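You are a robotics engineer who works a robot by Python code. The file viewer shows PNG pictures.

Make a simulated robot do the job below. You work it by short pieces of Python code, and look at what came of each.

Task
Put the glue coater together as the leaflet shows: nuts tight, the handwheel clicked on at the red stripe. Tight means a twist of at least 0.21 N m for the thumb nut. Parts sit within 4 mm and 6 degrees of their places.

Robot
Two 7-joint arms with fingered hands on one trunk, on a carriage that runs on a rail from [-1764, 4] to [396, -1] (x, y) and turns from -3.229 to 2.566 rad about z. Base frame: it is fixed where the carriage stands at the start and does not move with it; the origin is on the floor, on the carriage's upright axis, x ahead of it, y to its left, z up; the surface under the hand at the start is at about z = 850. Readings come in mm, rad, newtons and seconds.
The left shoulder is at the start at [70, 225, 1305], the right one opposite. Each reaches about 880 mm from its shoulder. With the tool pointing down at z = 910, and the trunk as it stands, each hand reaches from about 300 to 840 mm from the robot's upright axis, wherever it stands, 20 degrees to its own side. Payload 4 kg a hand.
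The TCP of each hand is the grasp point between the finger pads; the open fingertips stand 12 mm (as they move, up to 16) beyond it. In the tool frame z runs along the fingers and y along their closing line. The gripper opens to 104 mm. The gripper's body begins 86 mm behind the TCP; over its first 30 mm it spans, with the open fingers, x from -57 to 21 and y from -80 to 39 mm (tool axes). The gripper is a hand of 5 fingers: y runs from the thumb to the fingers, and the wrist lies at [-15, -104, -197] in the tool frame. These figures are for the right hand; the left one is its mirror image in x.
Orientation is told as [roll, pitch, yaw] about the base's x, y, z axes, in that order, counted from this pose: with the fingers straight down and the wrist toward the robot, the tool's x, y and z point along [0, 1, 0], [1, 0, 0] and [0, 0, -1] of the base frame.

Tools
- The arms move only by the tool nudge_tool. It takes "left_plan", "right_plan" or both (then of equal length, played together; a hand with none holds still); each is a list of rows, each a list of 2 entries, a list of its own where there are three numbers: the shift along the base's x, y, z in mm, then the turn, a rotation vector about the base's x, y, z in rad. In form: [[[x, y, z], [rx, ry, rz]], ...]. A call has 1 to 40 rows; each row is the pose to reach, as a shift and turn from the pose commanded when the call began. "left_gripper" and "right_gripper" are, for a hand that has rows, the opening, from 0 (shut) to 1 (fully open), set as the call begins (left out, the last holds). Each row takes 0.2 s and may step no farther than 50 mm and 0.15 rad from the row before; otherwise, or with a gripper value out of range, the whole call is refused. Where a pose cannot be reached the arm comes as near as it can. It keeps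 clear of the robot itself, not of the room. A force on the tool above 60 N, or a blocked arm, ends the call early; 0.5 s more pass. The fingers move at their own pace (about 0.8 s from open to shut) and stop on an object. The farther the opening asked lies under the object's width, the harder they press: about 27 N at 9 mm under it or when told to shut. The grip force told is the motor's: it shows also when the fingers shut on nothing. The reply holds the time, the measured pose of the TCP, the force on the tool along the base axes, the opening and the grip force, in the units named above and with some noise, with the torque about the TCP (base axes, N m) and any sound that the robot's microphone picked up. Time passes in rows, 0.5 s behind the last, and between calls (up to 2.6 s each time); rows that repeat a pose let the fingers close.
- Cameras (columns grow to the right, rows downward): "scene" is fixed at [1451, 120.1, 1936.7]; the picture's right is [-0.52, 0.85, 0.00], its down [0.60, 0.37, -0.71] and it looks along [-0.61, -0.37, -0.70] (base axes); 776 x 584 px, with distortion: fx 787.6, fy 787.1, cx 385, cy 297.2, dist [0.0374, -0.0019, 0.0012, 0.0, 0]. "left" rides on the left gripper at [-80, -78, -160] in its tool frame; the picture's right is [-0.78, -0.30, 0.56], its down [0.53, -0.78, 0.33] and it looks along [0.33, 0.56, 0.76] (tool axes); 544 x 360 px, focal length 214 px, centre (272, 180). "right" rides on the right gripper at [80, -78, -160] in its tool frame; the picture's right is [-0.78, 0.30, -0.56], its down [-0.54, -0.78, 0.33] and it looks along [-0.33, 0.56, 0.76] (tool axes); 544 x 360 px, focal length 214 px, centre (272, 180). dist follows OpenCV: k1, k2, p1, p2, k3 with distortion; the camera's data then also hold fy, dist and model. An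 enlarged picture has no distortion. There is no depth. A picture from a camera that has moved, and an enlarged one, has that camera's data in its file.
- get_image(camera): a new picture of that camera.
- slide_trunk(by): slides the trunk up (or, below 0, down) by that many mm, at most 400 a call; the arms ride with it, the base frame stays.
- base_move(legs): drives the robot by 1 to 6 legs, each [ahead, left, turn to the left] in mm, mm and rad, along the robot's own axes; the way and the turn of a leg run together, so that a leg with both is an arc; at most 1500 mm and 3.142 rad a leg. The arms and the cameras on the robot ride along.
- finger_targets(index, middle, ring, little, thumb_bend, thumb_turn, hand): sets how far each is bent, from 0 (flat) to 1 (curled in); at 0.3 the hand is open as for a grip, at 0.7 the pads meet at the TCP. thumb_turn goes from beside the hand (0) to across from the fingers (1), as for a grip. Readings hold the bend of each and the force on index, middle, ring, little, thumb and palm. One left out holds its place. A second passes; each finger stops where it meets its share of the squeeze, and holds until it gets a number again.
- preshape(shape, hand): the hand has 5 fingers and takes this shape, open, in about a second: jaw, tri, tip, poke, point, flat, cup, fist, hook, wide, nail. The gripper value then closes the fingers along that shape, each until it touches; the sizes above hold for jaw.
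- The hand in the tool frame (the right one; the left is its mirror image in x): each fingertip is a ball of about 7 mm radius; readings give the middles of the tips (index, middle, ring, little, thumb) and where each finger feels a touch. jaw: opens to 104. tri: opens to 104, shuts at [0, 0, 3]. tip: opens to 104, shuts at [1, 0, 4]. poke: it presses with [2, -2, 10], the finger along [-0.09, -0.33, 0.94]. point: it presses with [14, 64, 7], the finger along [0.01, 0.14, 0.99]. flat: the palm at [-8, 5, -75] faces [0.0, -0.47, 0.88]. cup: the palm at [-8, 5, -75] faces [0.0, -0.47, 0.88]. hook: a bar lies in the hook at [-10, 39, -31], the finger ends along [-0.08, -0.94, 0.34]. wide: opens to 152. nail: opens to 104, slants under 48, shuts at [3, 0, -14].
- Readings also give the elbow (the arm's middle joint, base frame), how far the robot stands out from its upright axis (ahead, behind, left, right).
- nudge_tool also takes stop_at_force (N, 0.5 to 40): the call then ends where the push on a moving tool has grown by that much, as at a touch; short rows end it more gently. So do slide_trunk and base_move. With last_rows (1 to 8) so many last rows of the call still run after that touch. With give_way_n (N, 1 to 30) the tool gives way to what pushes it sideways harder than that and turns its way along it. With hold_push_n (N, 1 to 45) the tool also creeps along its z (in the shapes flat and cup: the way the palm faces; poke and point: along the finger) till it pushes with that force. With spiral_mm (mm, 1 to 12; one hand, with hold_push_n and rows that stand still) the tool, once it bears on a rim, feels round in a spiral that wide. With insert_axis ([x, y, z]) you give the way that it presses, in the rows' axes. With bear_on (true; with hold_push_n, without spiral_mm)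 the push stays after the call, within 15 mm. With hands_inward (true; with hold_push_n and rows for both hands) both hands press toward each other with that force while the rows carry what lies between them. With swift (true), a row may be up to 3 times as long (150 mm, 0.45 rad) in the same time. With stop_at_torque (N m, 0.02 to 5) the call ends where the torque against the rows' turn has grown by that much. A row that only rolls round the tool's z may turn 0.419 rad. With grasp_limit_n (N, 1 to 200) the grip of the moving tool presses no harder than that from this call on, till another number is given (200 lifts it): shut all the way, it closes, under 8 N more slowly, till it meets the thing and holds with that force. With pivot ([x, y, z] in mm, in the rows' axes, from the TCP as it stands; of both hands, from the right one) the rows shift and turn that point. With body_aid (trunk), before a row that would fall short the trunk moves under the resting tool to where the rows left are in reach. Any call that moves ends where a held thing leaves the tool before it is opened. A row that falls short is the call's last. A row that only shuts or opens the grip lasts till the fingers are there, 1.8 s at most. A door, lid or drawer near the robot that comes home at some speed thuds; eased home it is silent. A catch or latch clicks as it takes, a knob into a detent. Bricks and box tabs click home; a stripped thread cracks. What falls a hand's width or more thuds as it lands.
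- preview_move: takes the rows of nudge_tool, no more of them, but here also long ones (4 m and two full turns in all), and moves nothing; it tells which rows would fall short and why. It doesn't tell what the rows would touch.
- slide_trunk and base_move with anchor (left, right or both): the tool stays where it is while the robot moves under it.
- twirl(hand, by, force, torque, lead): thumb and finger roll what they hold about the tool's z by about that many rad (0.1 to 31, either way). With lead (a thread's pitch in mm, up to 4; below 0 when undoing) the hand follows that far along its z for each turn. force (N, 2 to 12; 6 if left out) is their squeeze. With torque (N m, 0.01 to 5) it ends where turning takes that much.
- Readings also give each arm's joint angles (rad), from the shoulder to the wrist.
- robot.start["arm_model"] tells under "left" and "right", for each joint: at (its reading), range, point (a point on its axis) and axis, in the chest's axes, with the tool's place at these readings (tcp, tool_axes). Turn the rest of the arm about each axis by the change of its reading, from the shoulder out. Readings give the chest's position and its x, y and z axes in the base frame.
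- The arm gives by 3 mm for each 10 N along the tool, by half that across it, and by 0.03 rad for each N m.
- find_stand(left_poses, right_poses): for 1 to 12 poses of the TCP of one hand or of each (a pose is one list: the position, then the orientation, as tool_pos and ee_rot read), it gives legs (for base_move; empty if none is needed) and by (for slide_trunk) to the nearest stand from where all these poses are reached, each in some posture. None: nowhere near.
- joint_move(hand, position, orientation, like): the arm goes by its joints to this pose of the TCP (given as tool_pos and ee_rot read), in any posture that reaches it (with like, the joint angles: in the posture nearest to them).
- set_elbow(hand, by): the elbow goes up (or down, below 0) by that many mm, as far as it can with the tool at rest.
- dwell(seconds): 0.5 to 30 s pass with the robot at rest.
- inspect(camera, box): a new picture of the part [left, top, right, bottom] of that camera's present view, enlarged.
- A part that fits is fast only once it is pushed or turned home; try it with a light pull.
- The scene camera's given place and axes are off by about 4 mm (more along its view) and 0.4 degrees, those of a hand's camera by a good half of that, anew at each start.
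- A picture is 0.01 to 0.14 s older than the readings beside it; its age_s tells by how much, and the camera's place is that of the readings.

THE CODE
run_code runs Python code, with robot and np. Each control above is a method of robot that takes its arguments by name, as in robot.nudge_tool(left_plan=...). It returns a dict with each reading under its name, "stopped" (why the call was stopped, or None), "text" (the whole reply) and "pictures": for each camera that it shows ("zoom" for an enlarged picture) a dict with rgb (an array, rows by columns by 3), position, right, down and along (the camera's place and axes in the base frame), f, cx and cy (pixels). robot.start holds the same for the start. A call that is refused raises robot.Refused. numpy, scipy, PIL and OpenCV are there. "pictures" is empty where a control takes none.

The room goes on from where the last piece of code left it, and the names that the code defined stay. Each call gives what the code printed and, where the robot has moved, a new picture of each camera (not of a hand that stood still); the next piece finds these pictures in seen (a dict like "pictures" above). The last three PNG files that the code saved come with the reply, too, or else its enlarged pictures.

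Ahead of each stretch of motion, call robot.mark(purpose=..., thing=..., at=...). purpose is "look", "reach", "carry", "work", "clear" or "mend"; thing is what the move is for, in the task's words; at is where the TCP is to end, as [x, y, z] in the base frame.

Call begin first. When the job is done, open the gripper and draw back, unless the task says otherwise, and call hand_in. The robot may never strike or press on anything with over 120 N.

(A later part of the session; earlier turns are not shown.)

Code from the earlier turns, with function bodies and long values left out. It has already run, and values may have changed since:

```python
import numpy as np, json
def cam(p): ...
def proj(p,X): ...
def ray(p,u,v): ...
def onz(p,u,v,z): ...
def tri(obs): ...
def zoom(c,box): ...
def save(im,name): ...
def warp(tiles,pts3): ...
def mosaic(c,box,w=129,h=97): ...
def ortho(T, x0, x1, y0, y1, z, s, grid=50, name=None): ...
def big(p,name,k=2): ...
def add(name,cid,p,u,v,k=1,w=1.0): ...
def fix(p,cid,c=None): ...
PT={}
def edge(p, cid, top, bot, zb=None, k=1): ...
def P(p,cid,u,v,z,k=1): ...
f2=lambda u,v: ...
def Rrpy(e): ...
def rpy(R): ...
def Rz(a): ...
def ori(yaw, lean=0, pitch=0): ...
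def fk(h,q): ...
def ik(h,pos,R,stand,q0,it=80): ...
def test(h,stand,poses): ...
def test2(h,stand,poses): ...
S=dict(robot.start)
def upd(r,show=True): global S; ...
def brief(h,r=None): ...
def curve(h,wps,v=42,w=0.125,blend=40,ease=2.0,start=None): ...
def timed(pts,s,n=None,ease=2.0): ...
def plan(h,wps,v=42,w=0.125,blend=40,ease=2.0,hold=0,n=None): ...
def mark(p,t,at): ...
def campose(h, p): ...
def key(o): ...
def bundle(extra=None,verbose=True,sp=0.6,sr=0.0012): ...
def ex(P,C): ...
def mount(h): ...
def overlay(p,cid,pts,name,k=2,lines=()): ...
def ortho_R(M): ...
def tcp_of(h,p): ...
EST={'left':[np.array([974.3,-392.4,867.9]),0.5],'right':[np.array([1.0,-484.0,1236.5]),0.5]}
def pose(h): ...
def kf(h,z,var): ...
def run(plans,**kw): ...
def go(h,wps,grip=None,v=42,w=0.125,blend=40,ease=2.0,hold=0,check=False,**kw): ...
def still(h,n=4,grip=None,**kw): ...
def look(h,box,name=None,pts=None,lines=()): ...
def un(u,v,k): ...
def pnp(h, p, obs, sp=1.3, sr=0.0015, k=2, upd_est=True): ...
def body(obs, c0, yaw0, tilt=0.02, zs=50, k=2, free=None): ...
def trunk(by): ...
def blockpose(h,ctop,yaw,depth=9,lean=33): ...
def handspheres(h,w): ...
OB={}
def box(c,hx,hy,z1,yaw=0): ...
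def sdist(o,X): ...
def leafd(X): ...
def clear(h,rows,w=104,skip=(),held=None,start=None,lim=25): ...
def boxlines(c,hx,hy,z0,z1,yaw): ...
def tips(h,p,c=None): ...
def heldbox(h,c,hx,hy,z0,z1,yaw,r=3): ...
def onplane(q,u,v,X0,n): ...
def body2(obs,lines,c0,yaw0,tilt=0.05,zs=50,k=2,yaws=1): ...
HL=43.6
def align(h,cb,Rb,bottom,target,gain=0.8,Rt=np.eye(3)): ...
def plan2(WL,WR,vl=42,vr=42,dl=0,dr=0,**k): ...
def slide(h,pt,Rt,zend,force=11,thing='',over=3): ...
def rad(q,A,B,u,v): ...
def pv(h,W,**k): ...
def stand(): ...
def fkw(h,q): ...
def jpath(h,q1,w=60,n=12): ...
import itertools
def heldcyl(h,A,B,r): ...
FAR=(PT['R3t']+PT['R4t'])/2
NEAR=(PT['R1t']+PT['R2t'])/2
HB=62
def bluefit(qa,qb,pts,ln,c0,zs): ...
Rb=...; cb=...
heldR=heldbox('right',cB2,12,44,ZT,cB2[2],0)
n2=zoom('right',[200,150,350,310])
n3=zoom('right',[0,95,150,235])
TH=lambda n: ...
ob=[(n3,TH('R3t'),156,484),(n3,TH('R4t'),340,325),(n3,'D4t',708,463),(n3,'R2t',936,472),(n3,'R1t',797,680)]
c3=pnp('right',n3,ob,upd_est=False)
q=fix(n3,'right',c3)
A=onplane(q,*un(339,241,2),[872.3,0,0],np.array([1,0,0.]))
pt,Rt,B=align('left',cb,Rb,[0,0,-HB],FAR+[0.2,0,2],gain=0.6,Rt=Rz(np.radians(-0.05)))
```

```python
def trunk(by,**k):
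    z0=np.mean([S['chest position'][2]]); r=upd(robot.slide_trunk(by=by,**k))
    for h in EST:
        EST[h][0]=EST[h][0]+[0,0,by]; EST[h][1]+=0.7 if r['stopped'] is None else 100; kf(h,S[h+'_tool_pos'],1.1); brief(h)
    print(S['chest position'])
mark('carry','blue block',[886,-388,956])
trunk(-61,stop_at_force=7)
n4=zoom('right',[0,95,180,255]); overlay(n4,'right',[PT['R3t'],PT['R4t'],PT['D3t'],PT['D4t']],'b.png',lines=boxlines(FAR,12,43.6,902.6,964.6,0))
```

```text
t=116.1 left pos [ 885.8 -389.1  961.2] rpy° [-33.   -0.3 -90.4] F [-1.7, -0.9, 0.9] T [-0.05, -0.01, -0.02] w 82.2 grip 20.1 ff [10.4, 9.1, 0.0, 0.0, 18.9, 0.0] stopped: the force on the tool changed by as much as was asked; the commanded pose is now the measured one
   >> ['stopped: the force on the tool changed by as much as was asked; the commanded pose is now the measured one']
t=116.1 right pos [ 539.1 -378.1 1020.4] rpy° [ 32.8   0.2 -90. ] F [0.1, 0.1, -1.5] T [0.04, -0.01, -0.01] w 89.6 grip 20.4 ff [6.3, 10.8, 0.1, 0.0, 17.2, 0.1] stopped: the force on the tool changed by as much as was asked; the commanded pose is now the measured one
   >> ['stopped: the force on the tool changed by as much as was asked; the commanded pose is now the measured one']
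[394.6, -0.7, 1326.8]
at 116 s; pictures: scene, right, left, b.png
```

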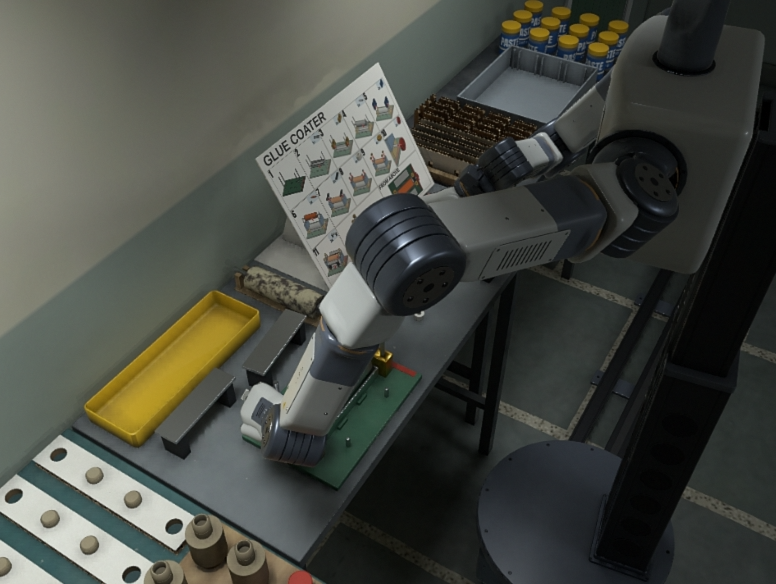

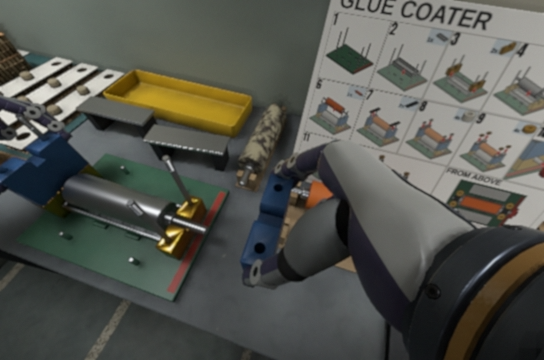

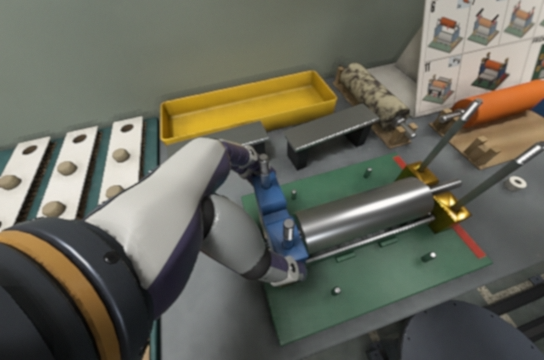

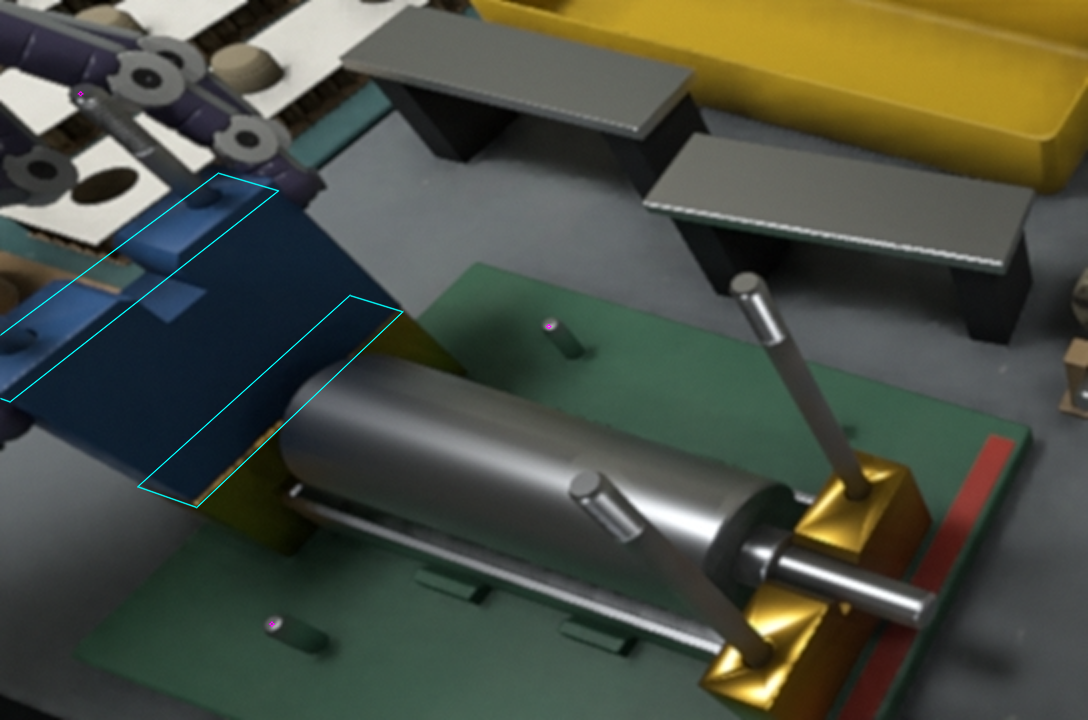

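```python
n5=zoom('right',[15,160,105,220]); big(n5,'a.png')
m7=look('left',[200,120,440,330],'b.png',[PT[n] for n in PT if n[0] in 'RD' or n=='S0'],boxlines(FAR,12,43.6,902.6,964.6,0))
print(tcp_of('left',m7)[0],tcp_of('right',n5)[0],S['left_joint angles'])
```

```text
[ 885.338 -390.341  959.339] [ 538.662 -379.644 1020.351] [-1.077, 2.234, -0.201, 1.545, 1.044, 0.766, 1.337]
at 116 s; pictures: a.png, b.png
```

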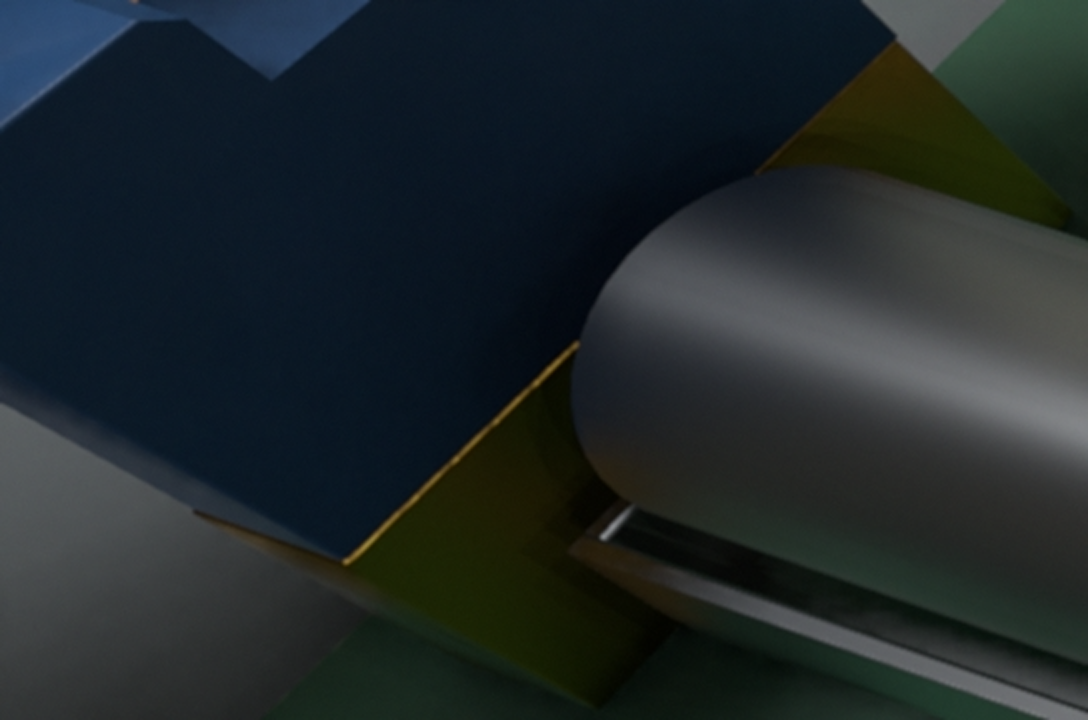

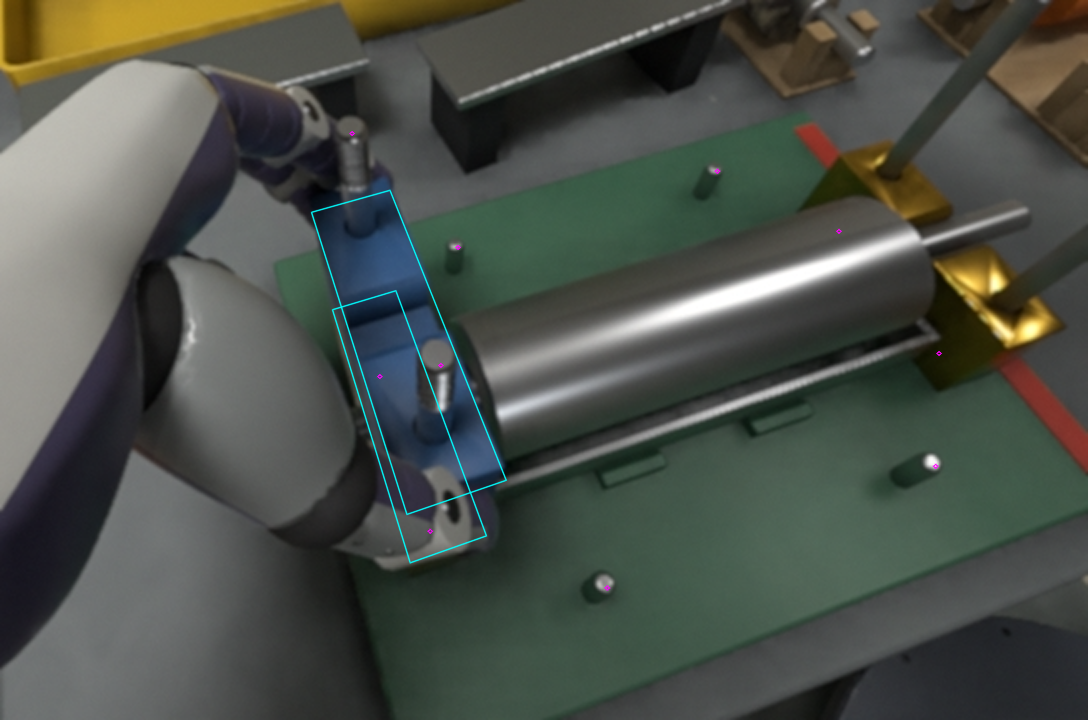

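```python
ZT=851.2; HB=63.2; ZG=903.9; ZBL=967.2
mark('clear','blue block',[886,-389,1021])
r=still('left',1,grip=1.0)
trunk(60)
OB['Gfar']=box(FAR,12,44,ZBL); OB['table']=box((595,-520),455,250,ZT)
print(S['left_joint angles'])
go_=np.array([425.1,-507.6,888.2])
def jsim(h,q0,q1,n=12):
    out=[]
    for t in np.linspace(0,1,n+1):
        p,R,pts=fkw(h,q0+t*(q1-q0)); out.append(np.r_[p,np.degrees(rpy(R)),pts[3]])
    return np.round(out)
q0=np.array(S['left_joint angles'])
q1,e,m,el=ik('left',go_+[0,0,130],ori(-90),stand(),[0.8,0.4,-1.3,1.8,0.2,-1.4,1.2]); print(q1,e,m,el); print(jsim('left',q0,q1))
```

```text
t=117.5 left pos [ 886.5 -388.9  959.7] rpy° [-33.1  -0.3 -90.1] F [0.6, -0.9, 0.2] T [0.01, 0.02, 0.01] w 101.9 grip 0.1 ff [0.0, 0.1, 0.0, 0.0, 0.1, 0.0] stopped: None
   >> ["left joints allow a turn about the tool's z of: [0.175, -1.047]"]
   est [ 885.8 -389.1  961.1]
t=118.8 left pos [ 886.7 -390.  1018.4] rpy° [-33.1  -0.3 -90.1] F [-0.1, -0.2, 0.1] T [0.0, 0.01, -0.01] w 101.9 grip 0.1 ff [0.0, 0.0, 0.0, 0.0, 0.0, 0.1] stopped: None
t=118.8 right pos [ 539.1 -380.9 1079. ] rpy° [ 32.8   0.1 -90. ] F [-0.1, 0.1, -0.8] T [-0.04, -0.01, 0.0] w 89.6 grip 20.2 ff [6.4, 10.7, 0.1, 0.1, 17.3, 0.0] stopped: None
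[395.2, -0.8, 1387.6]
[-1.086, 2.234, -0.195, 1.539, 1.045, 0.766, 1.337]
[ 0.969  0.258 -1.43   1.766  0.377 -1.46   1.286] 2.749490267302946e-13 0.5472883966622213 [ 741.322 -294.288 1200.884]
[[ 888. -389. 1018.  -33.   -0.  -90.  927. -177. 1466.]
 [ 954. -353. 1011.  -26.    1.  -80.  949. -117. 1468.]
 [ 992. -312.  988.  -22.    3.  -70.  962.  -62. 1452.]
 [ 998. -279.  951.  -20.    5.  -62.  968.  -17. 1418.]
 [ 974. -262.  907.  -20.    9.  -57.  966.   13. 1372.]
 [ 925. -267.  864.  -20.   13.  -55.  958.   23. 1319.]
 [ 857. -291.  832.  -21.   17.  -55.  943.   14. 1265.]
 [ 779. -330.  818.  -21.   19.  -59.  923.  -15. 1216.]
 [ 696. -376.  825.  -21.   20.  -65.  897.  -60. 1179.]
 [ 616. -421.  852.  -19.   18.  -71.  865. -117. 1157.]
 [ 542. -460.  897.  -15.   14.  -78.  829. -179. 1154.]
 [ 479. -490.  953.   -8.    8.  -84.  787. -240. 1169.]
 [ 425. -508. 1018.   -0.    0.  -90.  741. -294. 1201.]]
at 119 s; pictures: scene, right, left
```

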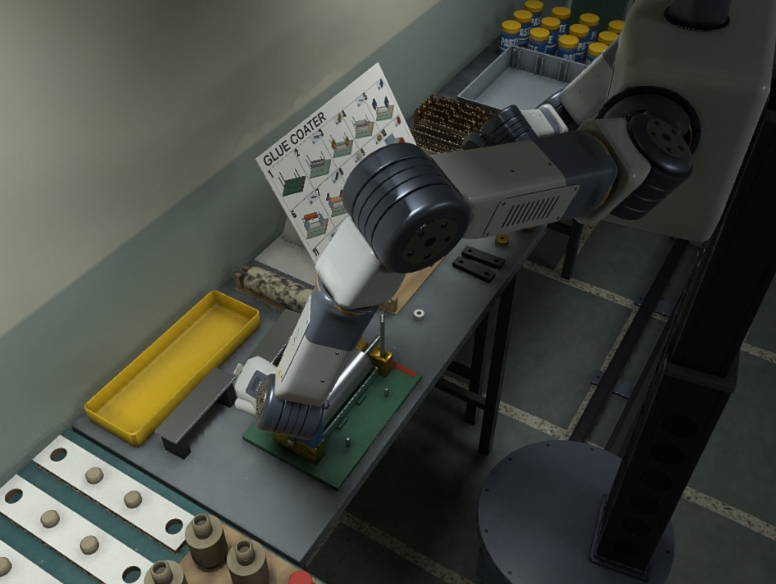

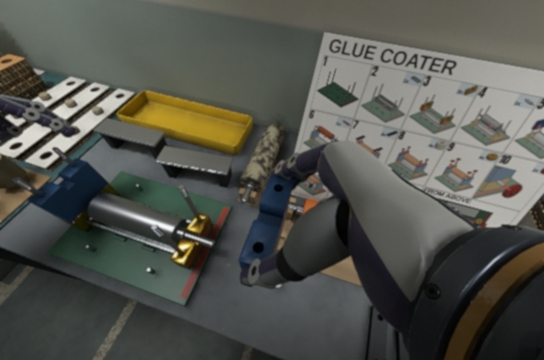

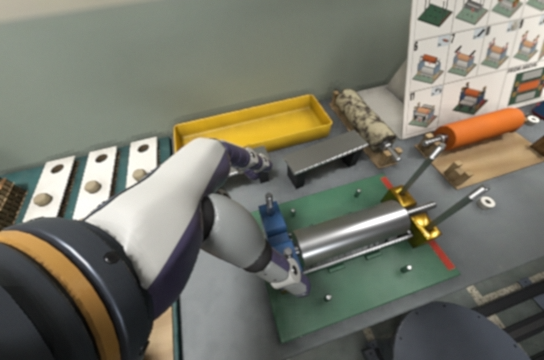

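```python
p,R=pose('right'); hov=np.r_[NEAR[:2]-[1.3,0.3],1071.5]
W=[(hov+[-20,0,14],R,20),(hov,R)]
rows=plan('right',W,v=34); clear('right',rows,87,held=heldR); txt=robot.preview_move(right_plan=plan('right',W+[(hov-[0,0,120],R)]))['text']; print(txt[:200])
if 'every row' in txt:
    mark('carry','second blue block',hov)
    r=run({'right':(rows,None)})
    n6=look('right',[60,90,340,330],'a.png',[PT[n] for n in PT if n[0] in 'RD' or n=='S0'])
    n7=zoom('right',[222,165,312,225]); n8=zoom('right',[214,210,304,270]); save(np.vstack([n7['rgb'],n8['rgb']]).repeat(2,0).repeat(2,1),'b.png')
    m8=zoom('left',[400,60,544,260]); big(m8,'c.png')
```

```text
clearance {'R1': (8.3, 'row7.0', 'held'), 'R2': (8.6, 'row7.0', 'held')}
every row is in reach
right fingertips at the last pose, as now bent (base frame): [[683.0, -437.0, 952.0], [667.0, -435.0, 943.0], [617.0, -384.0, 993.0], [604.0, -383.0, 992.0], [676.0, -338.0, 949.
t=120.6 right pos [ 673.9 -388.  1071.4] rpy° [ 32.9   0.2 -89.9] F [-0.1, -0.7, -2.1] T [-0.02, 0.02, -0.01] w 90.2 grip 20.7 ff [7.3, 10.6, 0.0, 0.0, 18.3, 0.0] stopped: None
   >> ["right joints allow a turn about the tool's z of: [0.349, -4.014]"]
   est [ 673.8 -387.8 1071.4]
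at 121 s; pictures: scene, right, a.png, b.png, c.png
```

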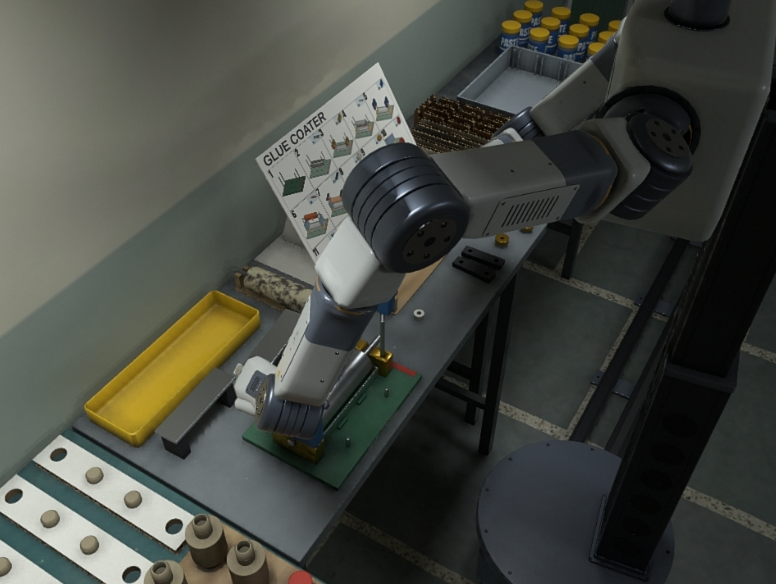

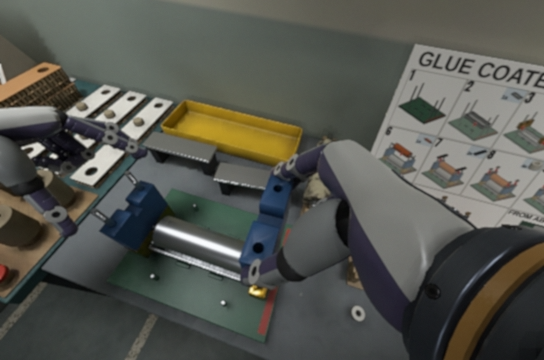

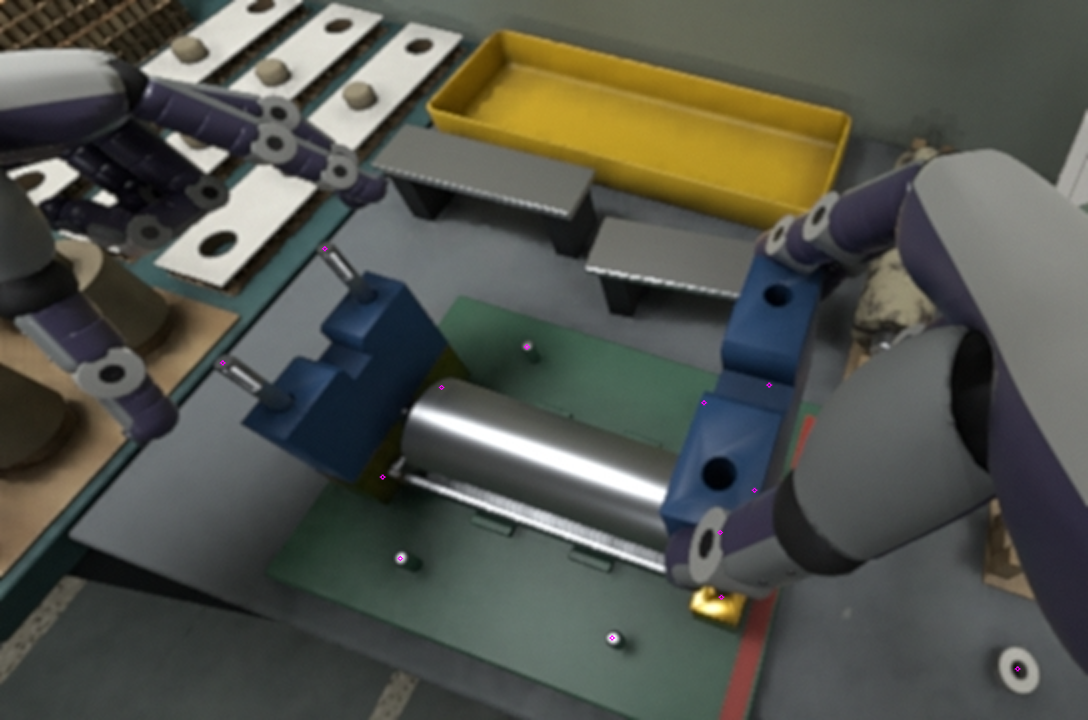

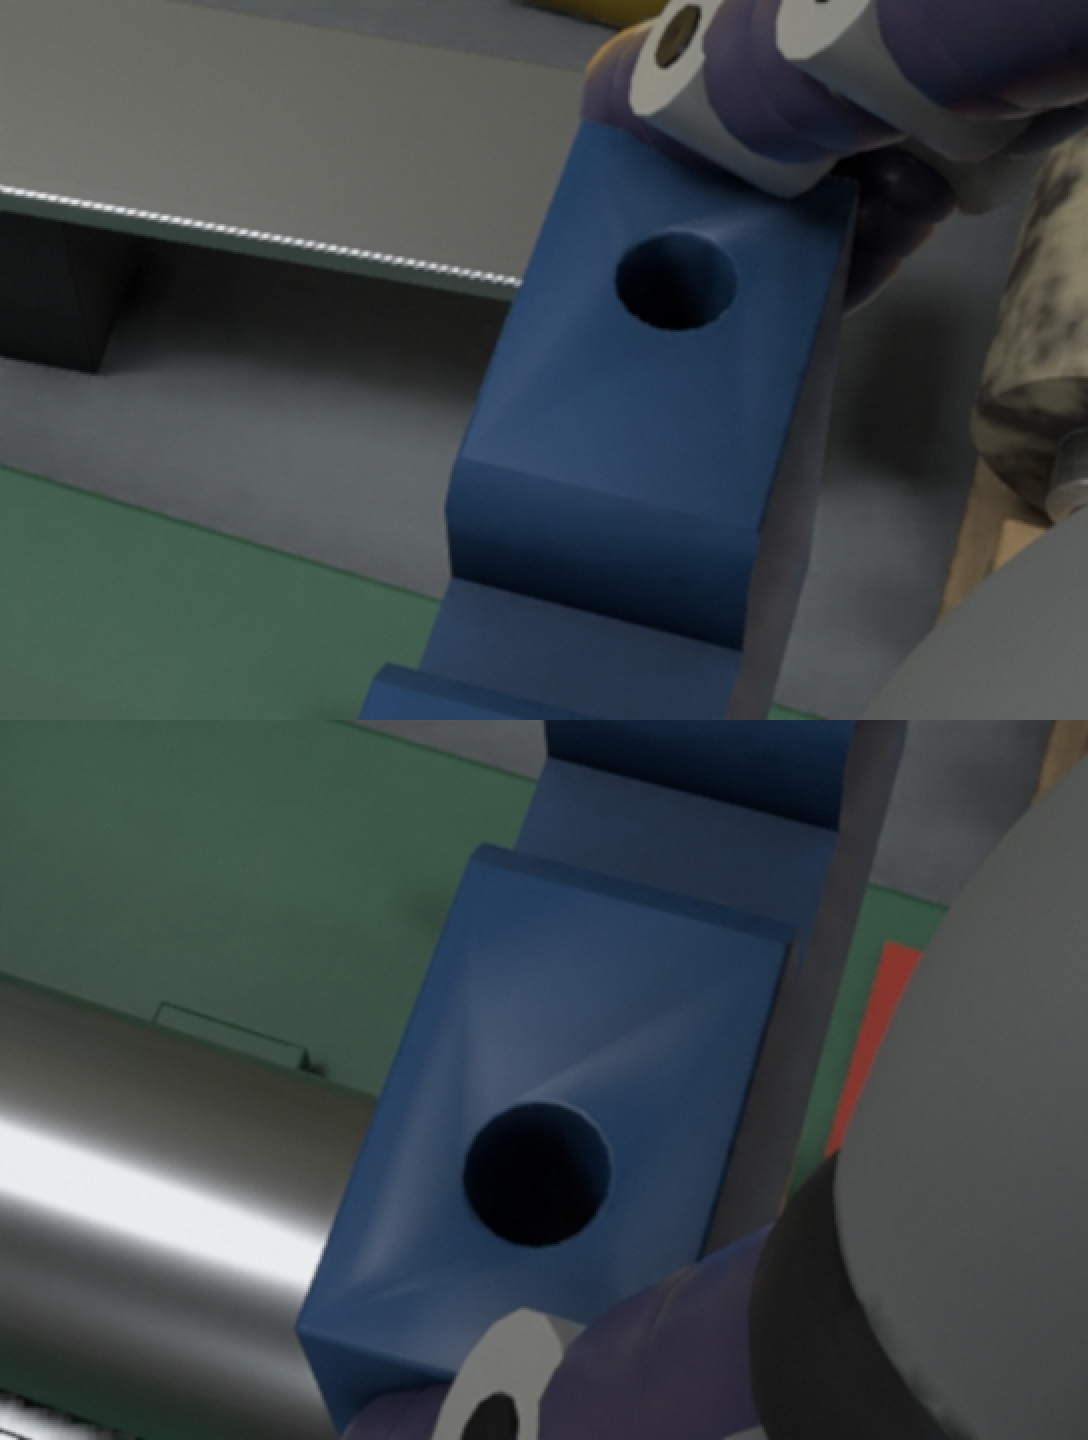

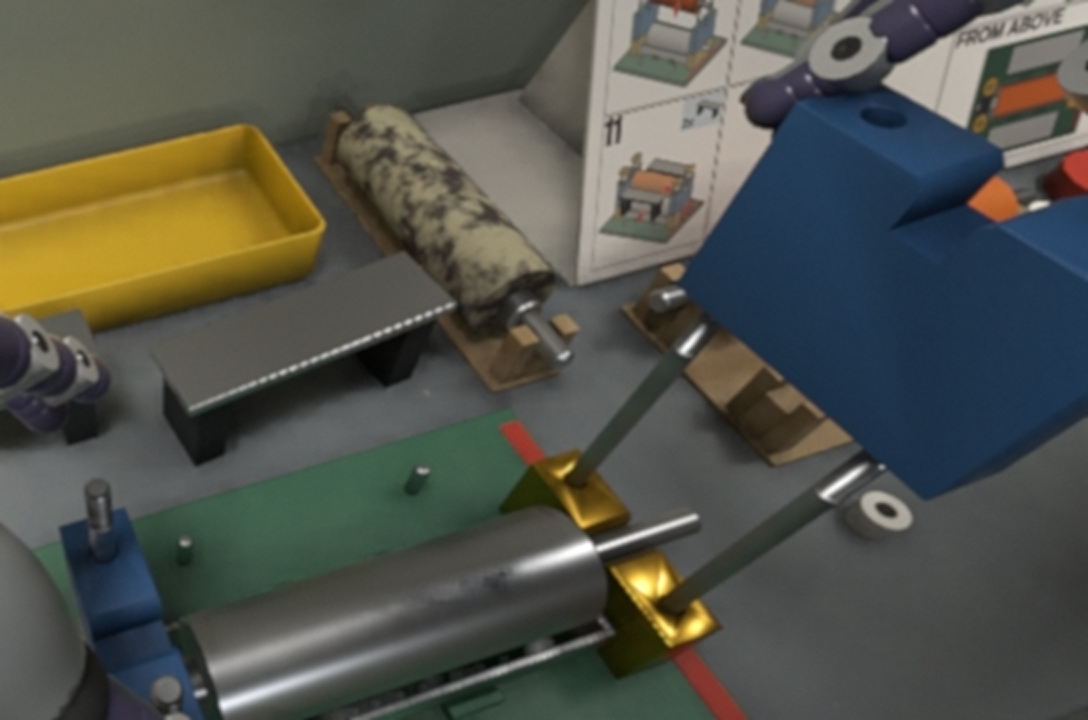

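```python
ob=[('R3t',224,362),('R4t',326,249),('D1t',612,637),('D3t',401,558),('D4t',527,346),('S0',1018,669)]
for n,u,v in ob: add(n,'right',n6,u,v,2)
c=pnp('right',n6,[(n6,)+o for o in ob],upd_est=False)
cl=pnp('left',m8,[(m8,'D2t',422,471),(m8,'D4t',184,542),(m8,'S0',886,510),(m8,'R4t',97,486),(m8,'R3t',167,688),(m8,TH('R2t'),683,352),(m8,TH('R1t'),828,495)],upd_est=False)
qa=fix(n7,'right',c); qb=fix(n8,'right',c); ql=fix(m8,'left',cl)
o1=[(qa,(0,-30,0),676,281),(qb,(0,30,0),537,1174-720),(qa,(12,-HL,0),583,120),(qa,(-12,-HL,0),858,181),(qb,(12,HL,0),296,1329-720)]
l1_=[(qa,(-12,-40,-HB),(-12,40,-HB),771,705),(qb,(-12,-40,-HB),(-12,40,-HB),790,1195-720),(qb,(12,HL,0),(12,HL,-40),335,1425-720),(qa,(-12,-40,0),(-12,40,0),760,530),(qb,(-12,-40,0),(-12,40,0),701,1260-720),(qa,(12,-40,0),(12,40,0),457,460)]
cb,Rb=body2(o1,l1_,[675,-387,1080],0,zs=1)
print('hole bottoms',cb+Rb@[0,30,-HB],cb+Rb@[0,-30,-HB])
cb,Rb=body2(o1+[(ql,(12,-HL,-HB),681,283),(ql,(12,HL,-HB),927,499),(ql,(0,-30,0),884,117),(ql,(12,-HL,0),798,100)],l1_,[675,-387,1080],0,zs=3)
print('hole bottoms',cb+Rb@[0,30,-HB],cb+Rb@[0,-30,-HB],'rods',PT['R1t'],PT['R2t'])
```

```text
pnp [-0.2 -0.1 -0.2] [ 0.1 -0.7 -0.5] res [0.1 0.3 0.3 0.1 0.3 0.2] tcp [ 673.7 -386.9 1071.6]
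pnp [1.  1.1 1.3] [ 1.8 -0.5 -1.6] res [0.6 0.7 0.5 0.5 0.8 0.6 0.7] tcp [ 885.7 -389.2 1017.3]
body [ 675.1 -386.1 1079. ] tilt° [1.15 3.38] yaw° 1.33 sd [0.1 0.2 0.4] [0.4 0.1 0.1] res [ 0.  -0.   0.1  0.1 -0.3  0.   0.2  0.1 -0.1 -0.1  0.3 -0.3  0.1  0.2  0.2 -0.4  0.1  0.2 -0.2]
hole bottoms [ 670.69  -354.811 1016.569] [ 672.05  -414.782 1015.287]
body [ 675.2 -386.5 1078.3] tilt° [1.24 3.57] yaw° 1.25 sd [0.1 0.1 0.1] [0.1 0.1 0.1] res [-0.  -0.   0.1 -0.2 -0.3  0.1  0.1  0.2 -0.1 -0.5 -0.8 -0.2  0.2  0.2  0.5 -0.   0.3  0.6  0.5 -0.2  0.3  0.1 -0.1 -0.3  0.1  0.2 -0.1]
hole bottoms [ 670.669 -355.14  1015.961] [ 671.934 -415.111 1014.584] rods [ 675.003 -357.319 1009.785] [ 674.874 -417.211 1009.907]
at 121 s; pictures: none, as the robot has not moved
```

```python
pt,Rt,B=align('right',cb,Rb,[0,0,-HB],NEAR+[-0.3,0,3.5],gain=0.95,Rt=Rz(np.radians(-0.1))); print(pt,B)
zend=pt[2]+ZG-NEAR[2]-3.5
rows=pv('right',[(pt,Rt,1),(np.r_[pt[:2],zend-3],Rt)],v=8)
r=slide('right',pt,Rt,zend,force=16,thing='second blue block',over=2.5)
m9=zoom('left',[400,100,544,280]); overlay(m9,'left',[PT['R1t'],PT['R2t']],'c.png',lines=boxlines(NEAR,12,43.6,ZG,ZBL,0))
```

```text
[ 673.767 -388.787 1069.607] [ 671.301 -385.126 1015.272]
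17 every row is in reach
t=126.3 right pos [ 671.3 -388.2  960.8] rpy° [ 36.3  -1.7 -91.3] F [-0.2, 0.7, 3.3] T [-0.1, -0.02, -0.02] w 91.0 grip 19.5 ff [7.6, 10.1, 0.0, 0.0, 18.1, 0.0] stopped: None
   >> ["right joints allow a turn about the tool's z of: [0.524, -5.585]"]
   est [ 672.3 -388.4  959.5]
at 126 s; pictures: scene, right, c.png
```

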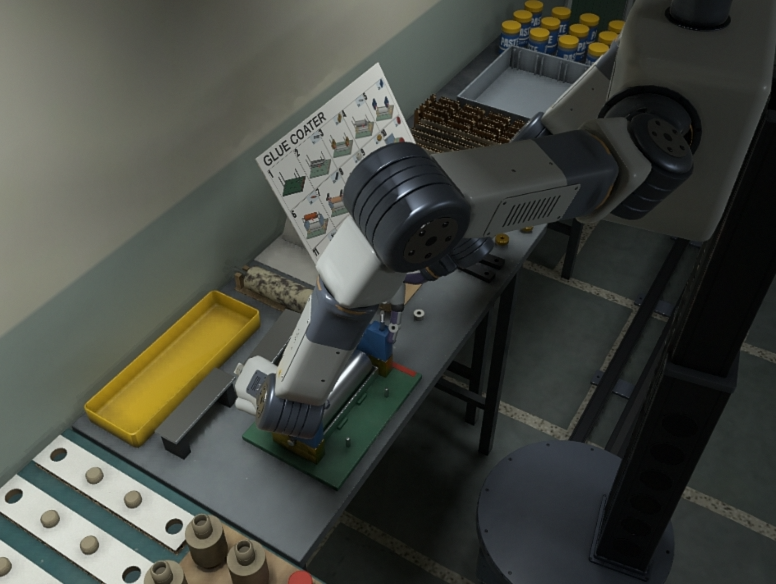

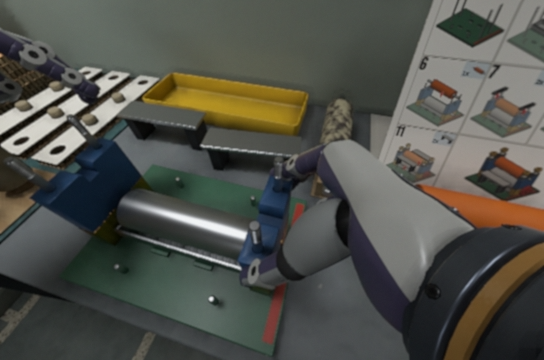

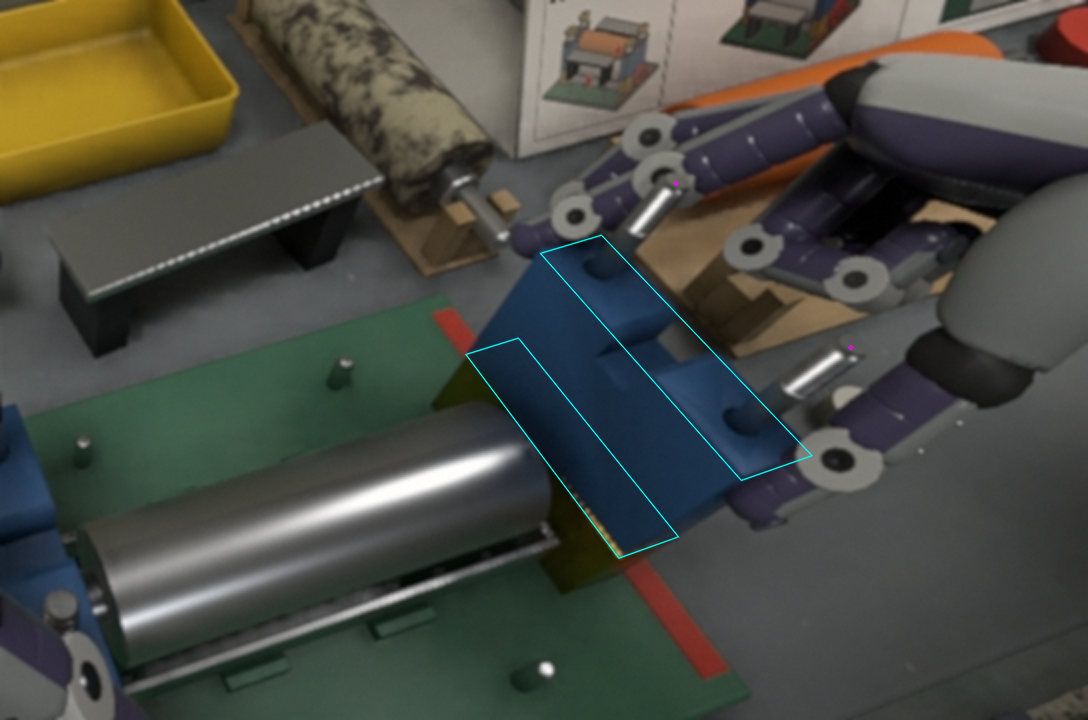

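```python
mark('clear','second blue block',[672,-388,960])
r=still('right',1,grip=1.0)
OB['Gnear']=box(NEAR,12,44,ZBL)
p,R=pose('right')
WR=[(p+[-28,0,45],R,30),((500,-410,1030),ori(-90,-30),100),((190,-420,1020),ori(-90,-20))]
go_=np.array([423.5,-507.6,888.2])
def tryL(W,dl=3):
    a,b=plan2(W,WR,dl=dl); t=robot.preview_move(left_plan=a,right_plan=b)['text'].split('\n')[0]; return a,b,('OK' if 'every row' in t else t[t.find('(row'):][:70])
for y,ln,pt_,yaw in itertools.product((-325,-420),(33,15),(0,-25),(-90,-70)):
    W=[((865,-385,1075),ori(-90,33),40),((640,y,1075),ori(yaw,ln,pt_),90),(go_+[20,10,125],ori(-90,5),60),(go_+[0,0,60],ori(-90))]
    print(y,ln,pt_,yaw,tryL(W)[2])
```

```text
t=132.3 right pos [ 671.4 -388.4  961.1] rpy° [ 36.3  -1.7 -91.3] F [-0.4, -0.1, -0.6] T [-0.03, -0.03, 0.0] w 95.1 grip 0.1 ff [0.1, 0.1, 0.0, 0.1, 0.1, 0.0] stopped: None
   >> ["right joints allow a turn about the tool's z of: [0.524, -5.411]"]
   est [ 672.3 -388.4  959.5]
-325 33 0 -90 OK
-325 33 0 -70 OK
-325 33 -25 -90 OK
-325 33 -25 -70 OK
-325 15 0 -90 OK
-325 15 0 -70 OK
-325 15 -25 -90 OK
-325 15 -25 -70 (row 10: joint 4 at its end (1 is at the shoulder); short by 15.0 mm a
-420 33 0 -90 (row 13: joint 1, 2 at its end (1 is at the shoulder); short by 11.0 m
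-420 33 0 -70 (row 13: joint 1, 2 at its end (1 is at the shoulder); short by 29.0 m
-420 33 -25 -90 (row 12: joint 1, 2 at its end (1 is at the shoulder); short by 31.0 m
-420 33 -25 -70 OK
-420 15 0 -90 (row 13: joint 1, 2 at its end (1 is at the shoulder); short by 24.0 m
-420 15 0 -70 (row 12: joint 1, 2 at its end (1 is at the shoulder); short by 3.0 mm
-420 15 -25 -90 (row 12: joint 1, 2 at its end (1 is at the shoulder); short by 33.0 m
-420 15 -25 -70 OK
at 133 s; pictures: scene, right
```

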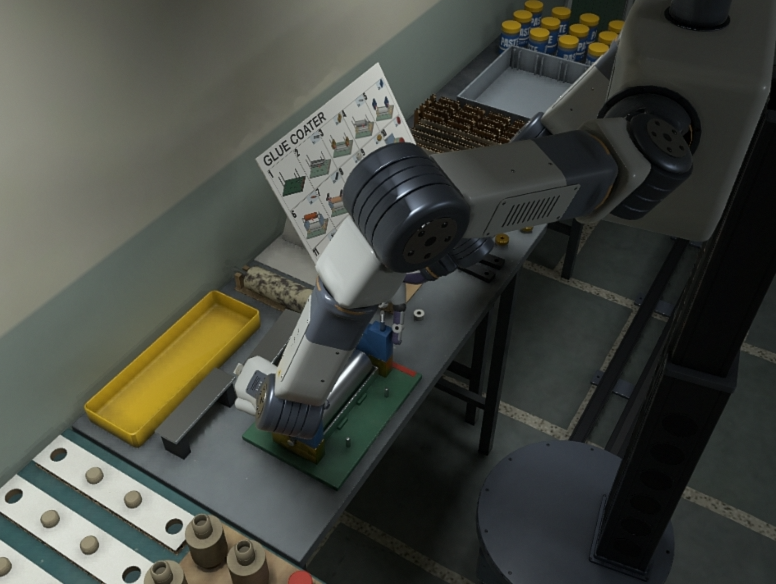

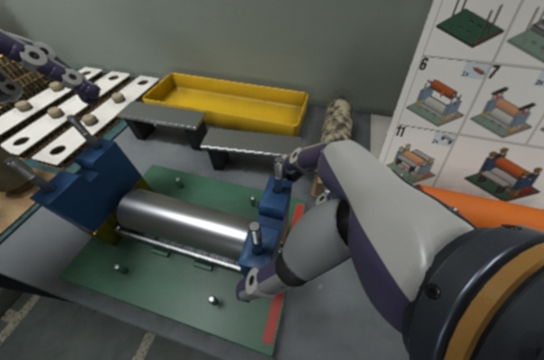

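```python
W=[((865,-385,1075),ori(-90,33),40),((640,-325,1075),ori(-88,28,-10),90),(go_+[20,10,125],ori(-90,5),60),(go_+[0,0,60],ori(-90))]
a,b,t=tryL(W); print(t); clear('left',a,80); clear('right',b,95)
if t=='OK':
    mark('reach','orange roller',go_+[0,0,60])
    r=run({'left':(a,0.59),'right':(b,None)})
    print(S['left_fingertips'],S['left_joint angles'],S['left_elbow'])
    o1=look('left',[160,60,480,340],'a.png',[PT[n] for n in PT])
    s16=zoom('scene',[255,290,435,475]); overlay(s16,'scene',[],'b.png',lines=boxlines(FAR,12,43.6,ZG,ZBL,0)+boxlines(NEAR,12,43.6,ZG,ZBL,0))
```

```text
OK
clearance {'R3': (3.5, 'row0.0', (0, -47, 3)), 'R4': (8.1, 'row3.4', (10, 47, 4))}
clearance {'R1': (10.4, 'row0.0', (0, -54, 3)), 'R2': (12.7, 'row0.0', (11, 44, -50)), 'Gnear': (0.2, 'row1.0', (0, -54, 3))}
t=137.3 left pos [ 883.9 -387.  1030.7] rpy° [-33.3  -0.2 -90.4] F [0.9, 0.1, 0.2] T [0.04, 0.1, 0.0] w 61.7 grip 0.1 ff [0.0, 0.0, 0.0, 0.1, 0.0, 0.0] stopped: stopped in row 6 (left hand): the held thing left the tool; the commanded pose is now the measured one
   >> ["left joints allow a turn about the tool's z of: [0.349, -1.047]", "right joints allow a turn about the tool's z of: [1.571, -5.934]", 'stopped in row 6 (left hand): the held thing left the tool; the commanded pose is now the measured one']
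   est [ 881.4 -387.7 1030.3]
t=137.3 right pos [ 575.5 -401.4 1014.2] rpy° [ 32.9  -0.5 -90.8] F [0.2, 0.0, 1.1] T [0.03, 0.02, 0.03] w 95.1 grip 0.1 ff [0.1, 0.0, 0.0, 0.0, 0.1, 0.1] stopped: stopped in row 6 (left hand): the held thing left the tool; the commanded pose is now the measured one
   >> ["left joints allow a turn about the tool's z of: [0.349, -1.047]", "right joints allow a turn about the tool's z of: [1.571, -5.934]", 'stopped in row 6 (left hand): the held thing left the tool; the commanded pose is now the measured one']
   est [ 573.4 -401.5 1014.2]
[[-7.9, 38.3, 3.4], [8.8, 37.7, 3.8], [25.1, -6.9, -56.4], [36.8, -7.1, -63.0], [-0.6, -37.9, 3.0]] [-0.949, 1.962, 0.0, 1.593, 0.475, 0.541, 1.696] [959.1, -95.2, 1445.2]
at 138 s; pictures: scene, right, left, a.png, b.png
```

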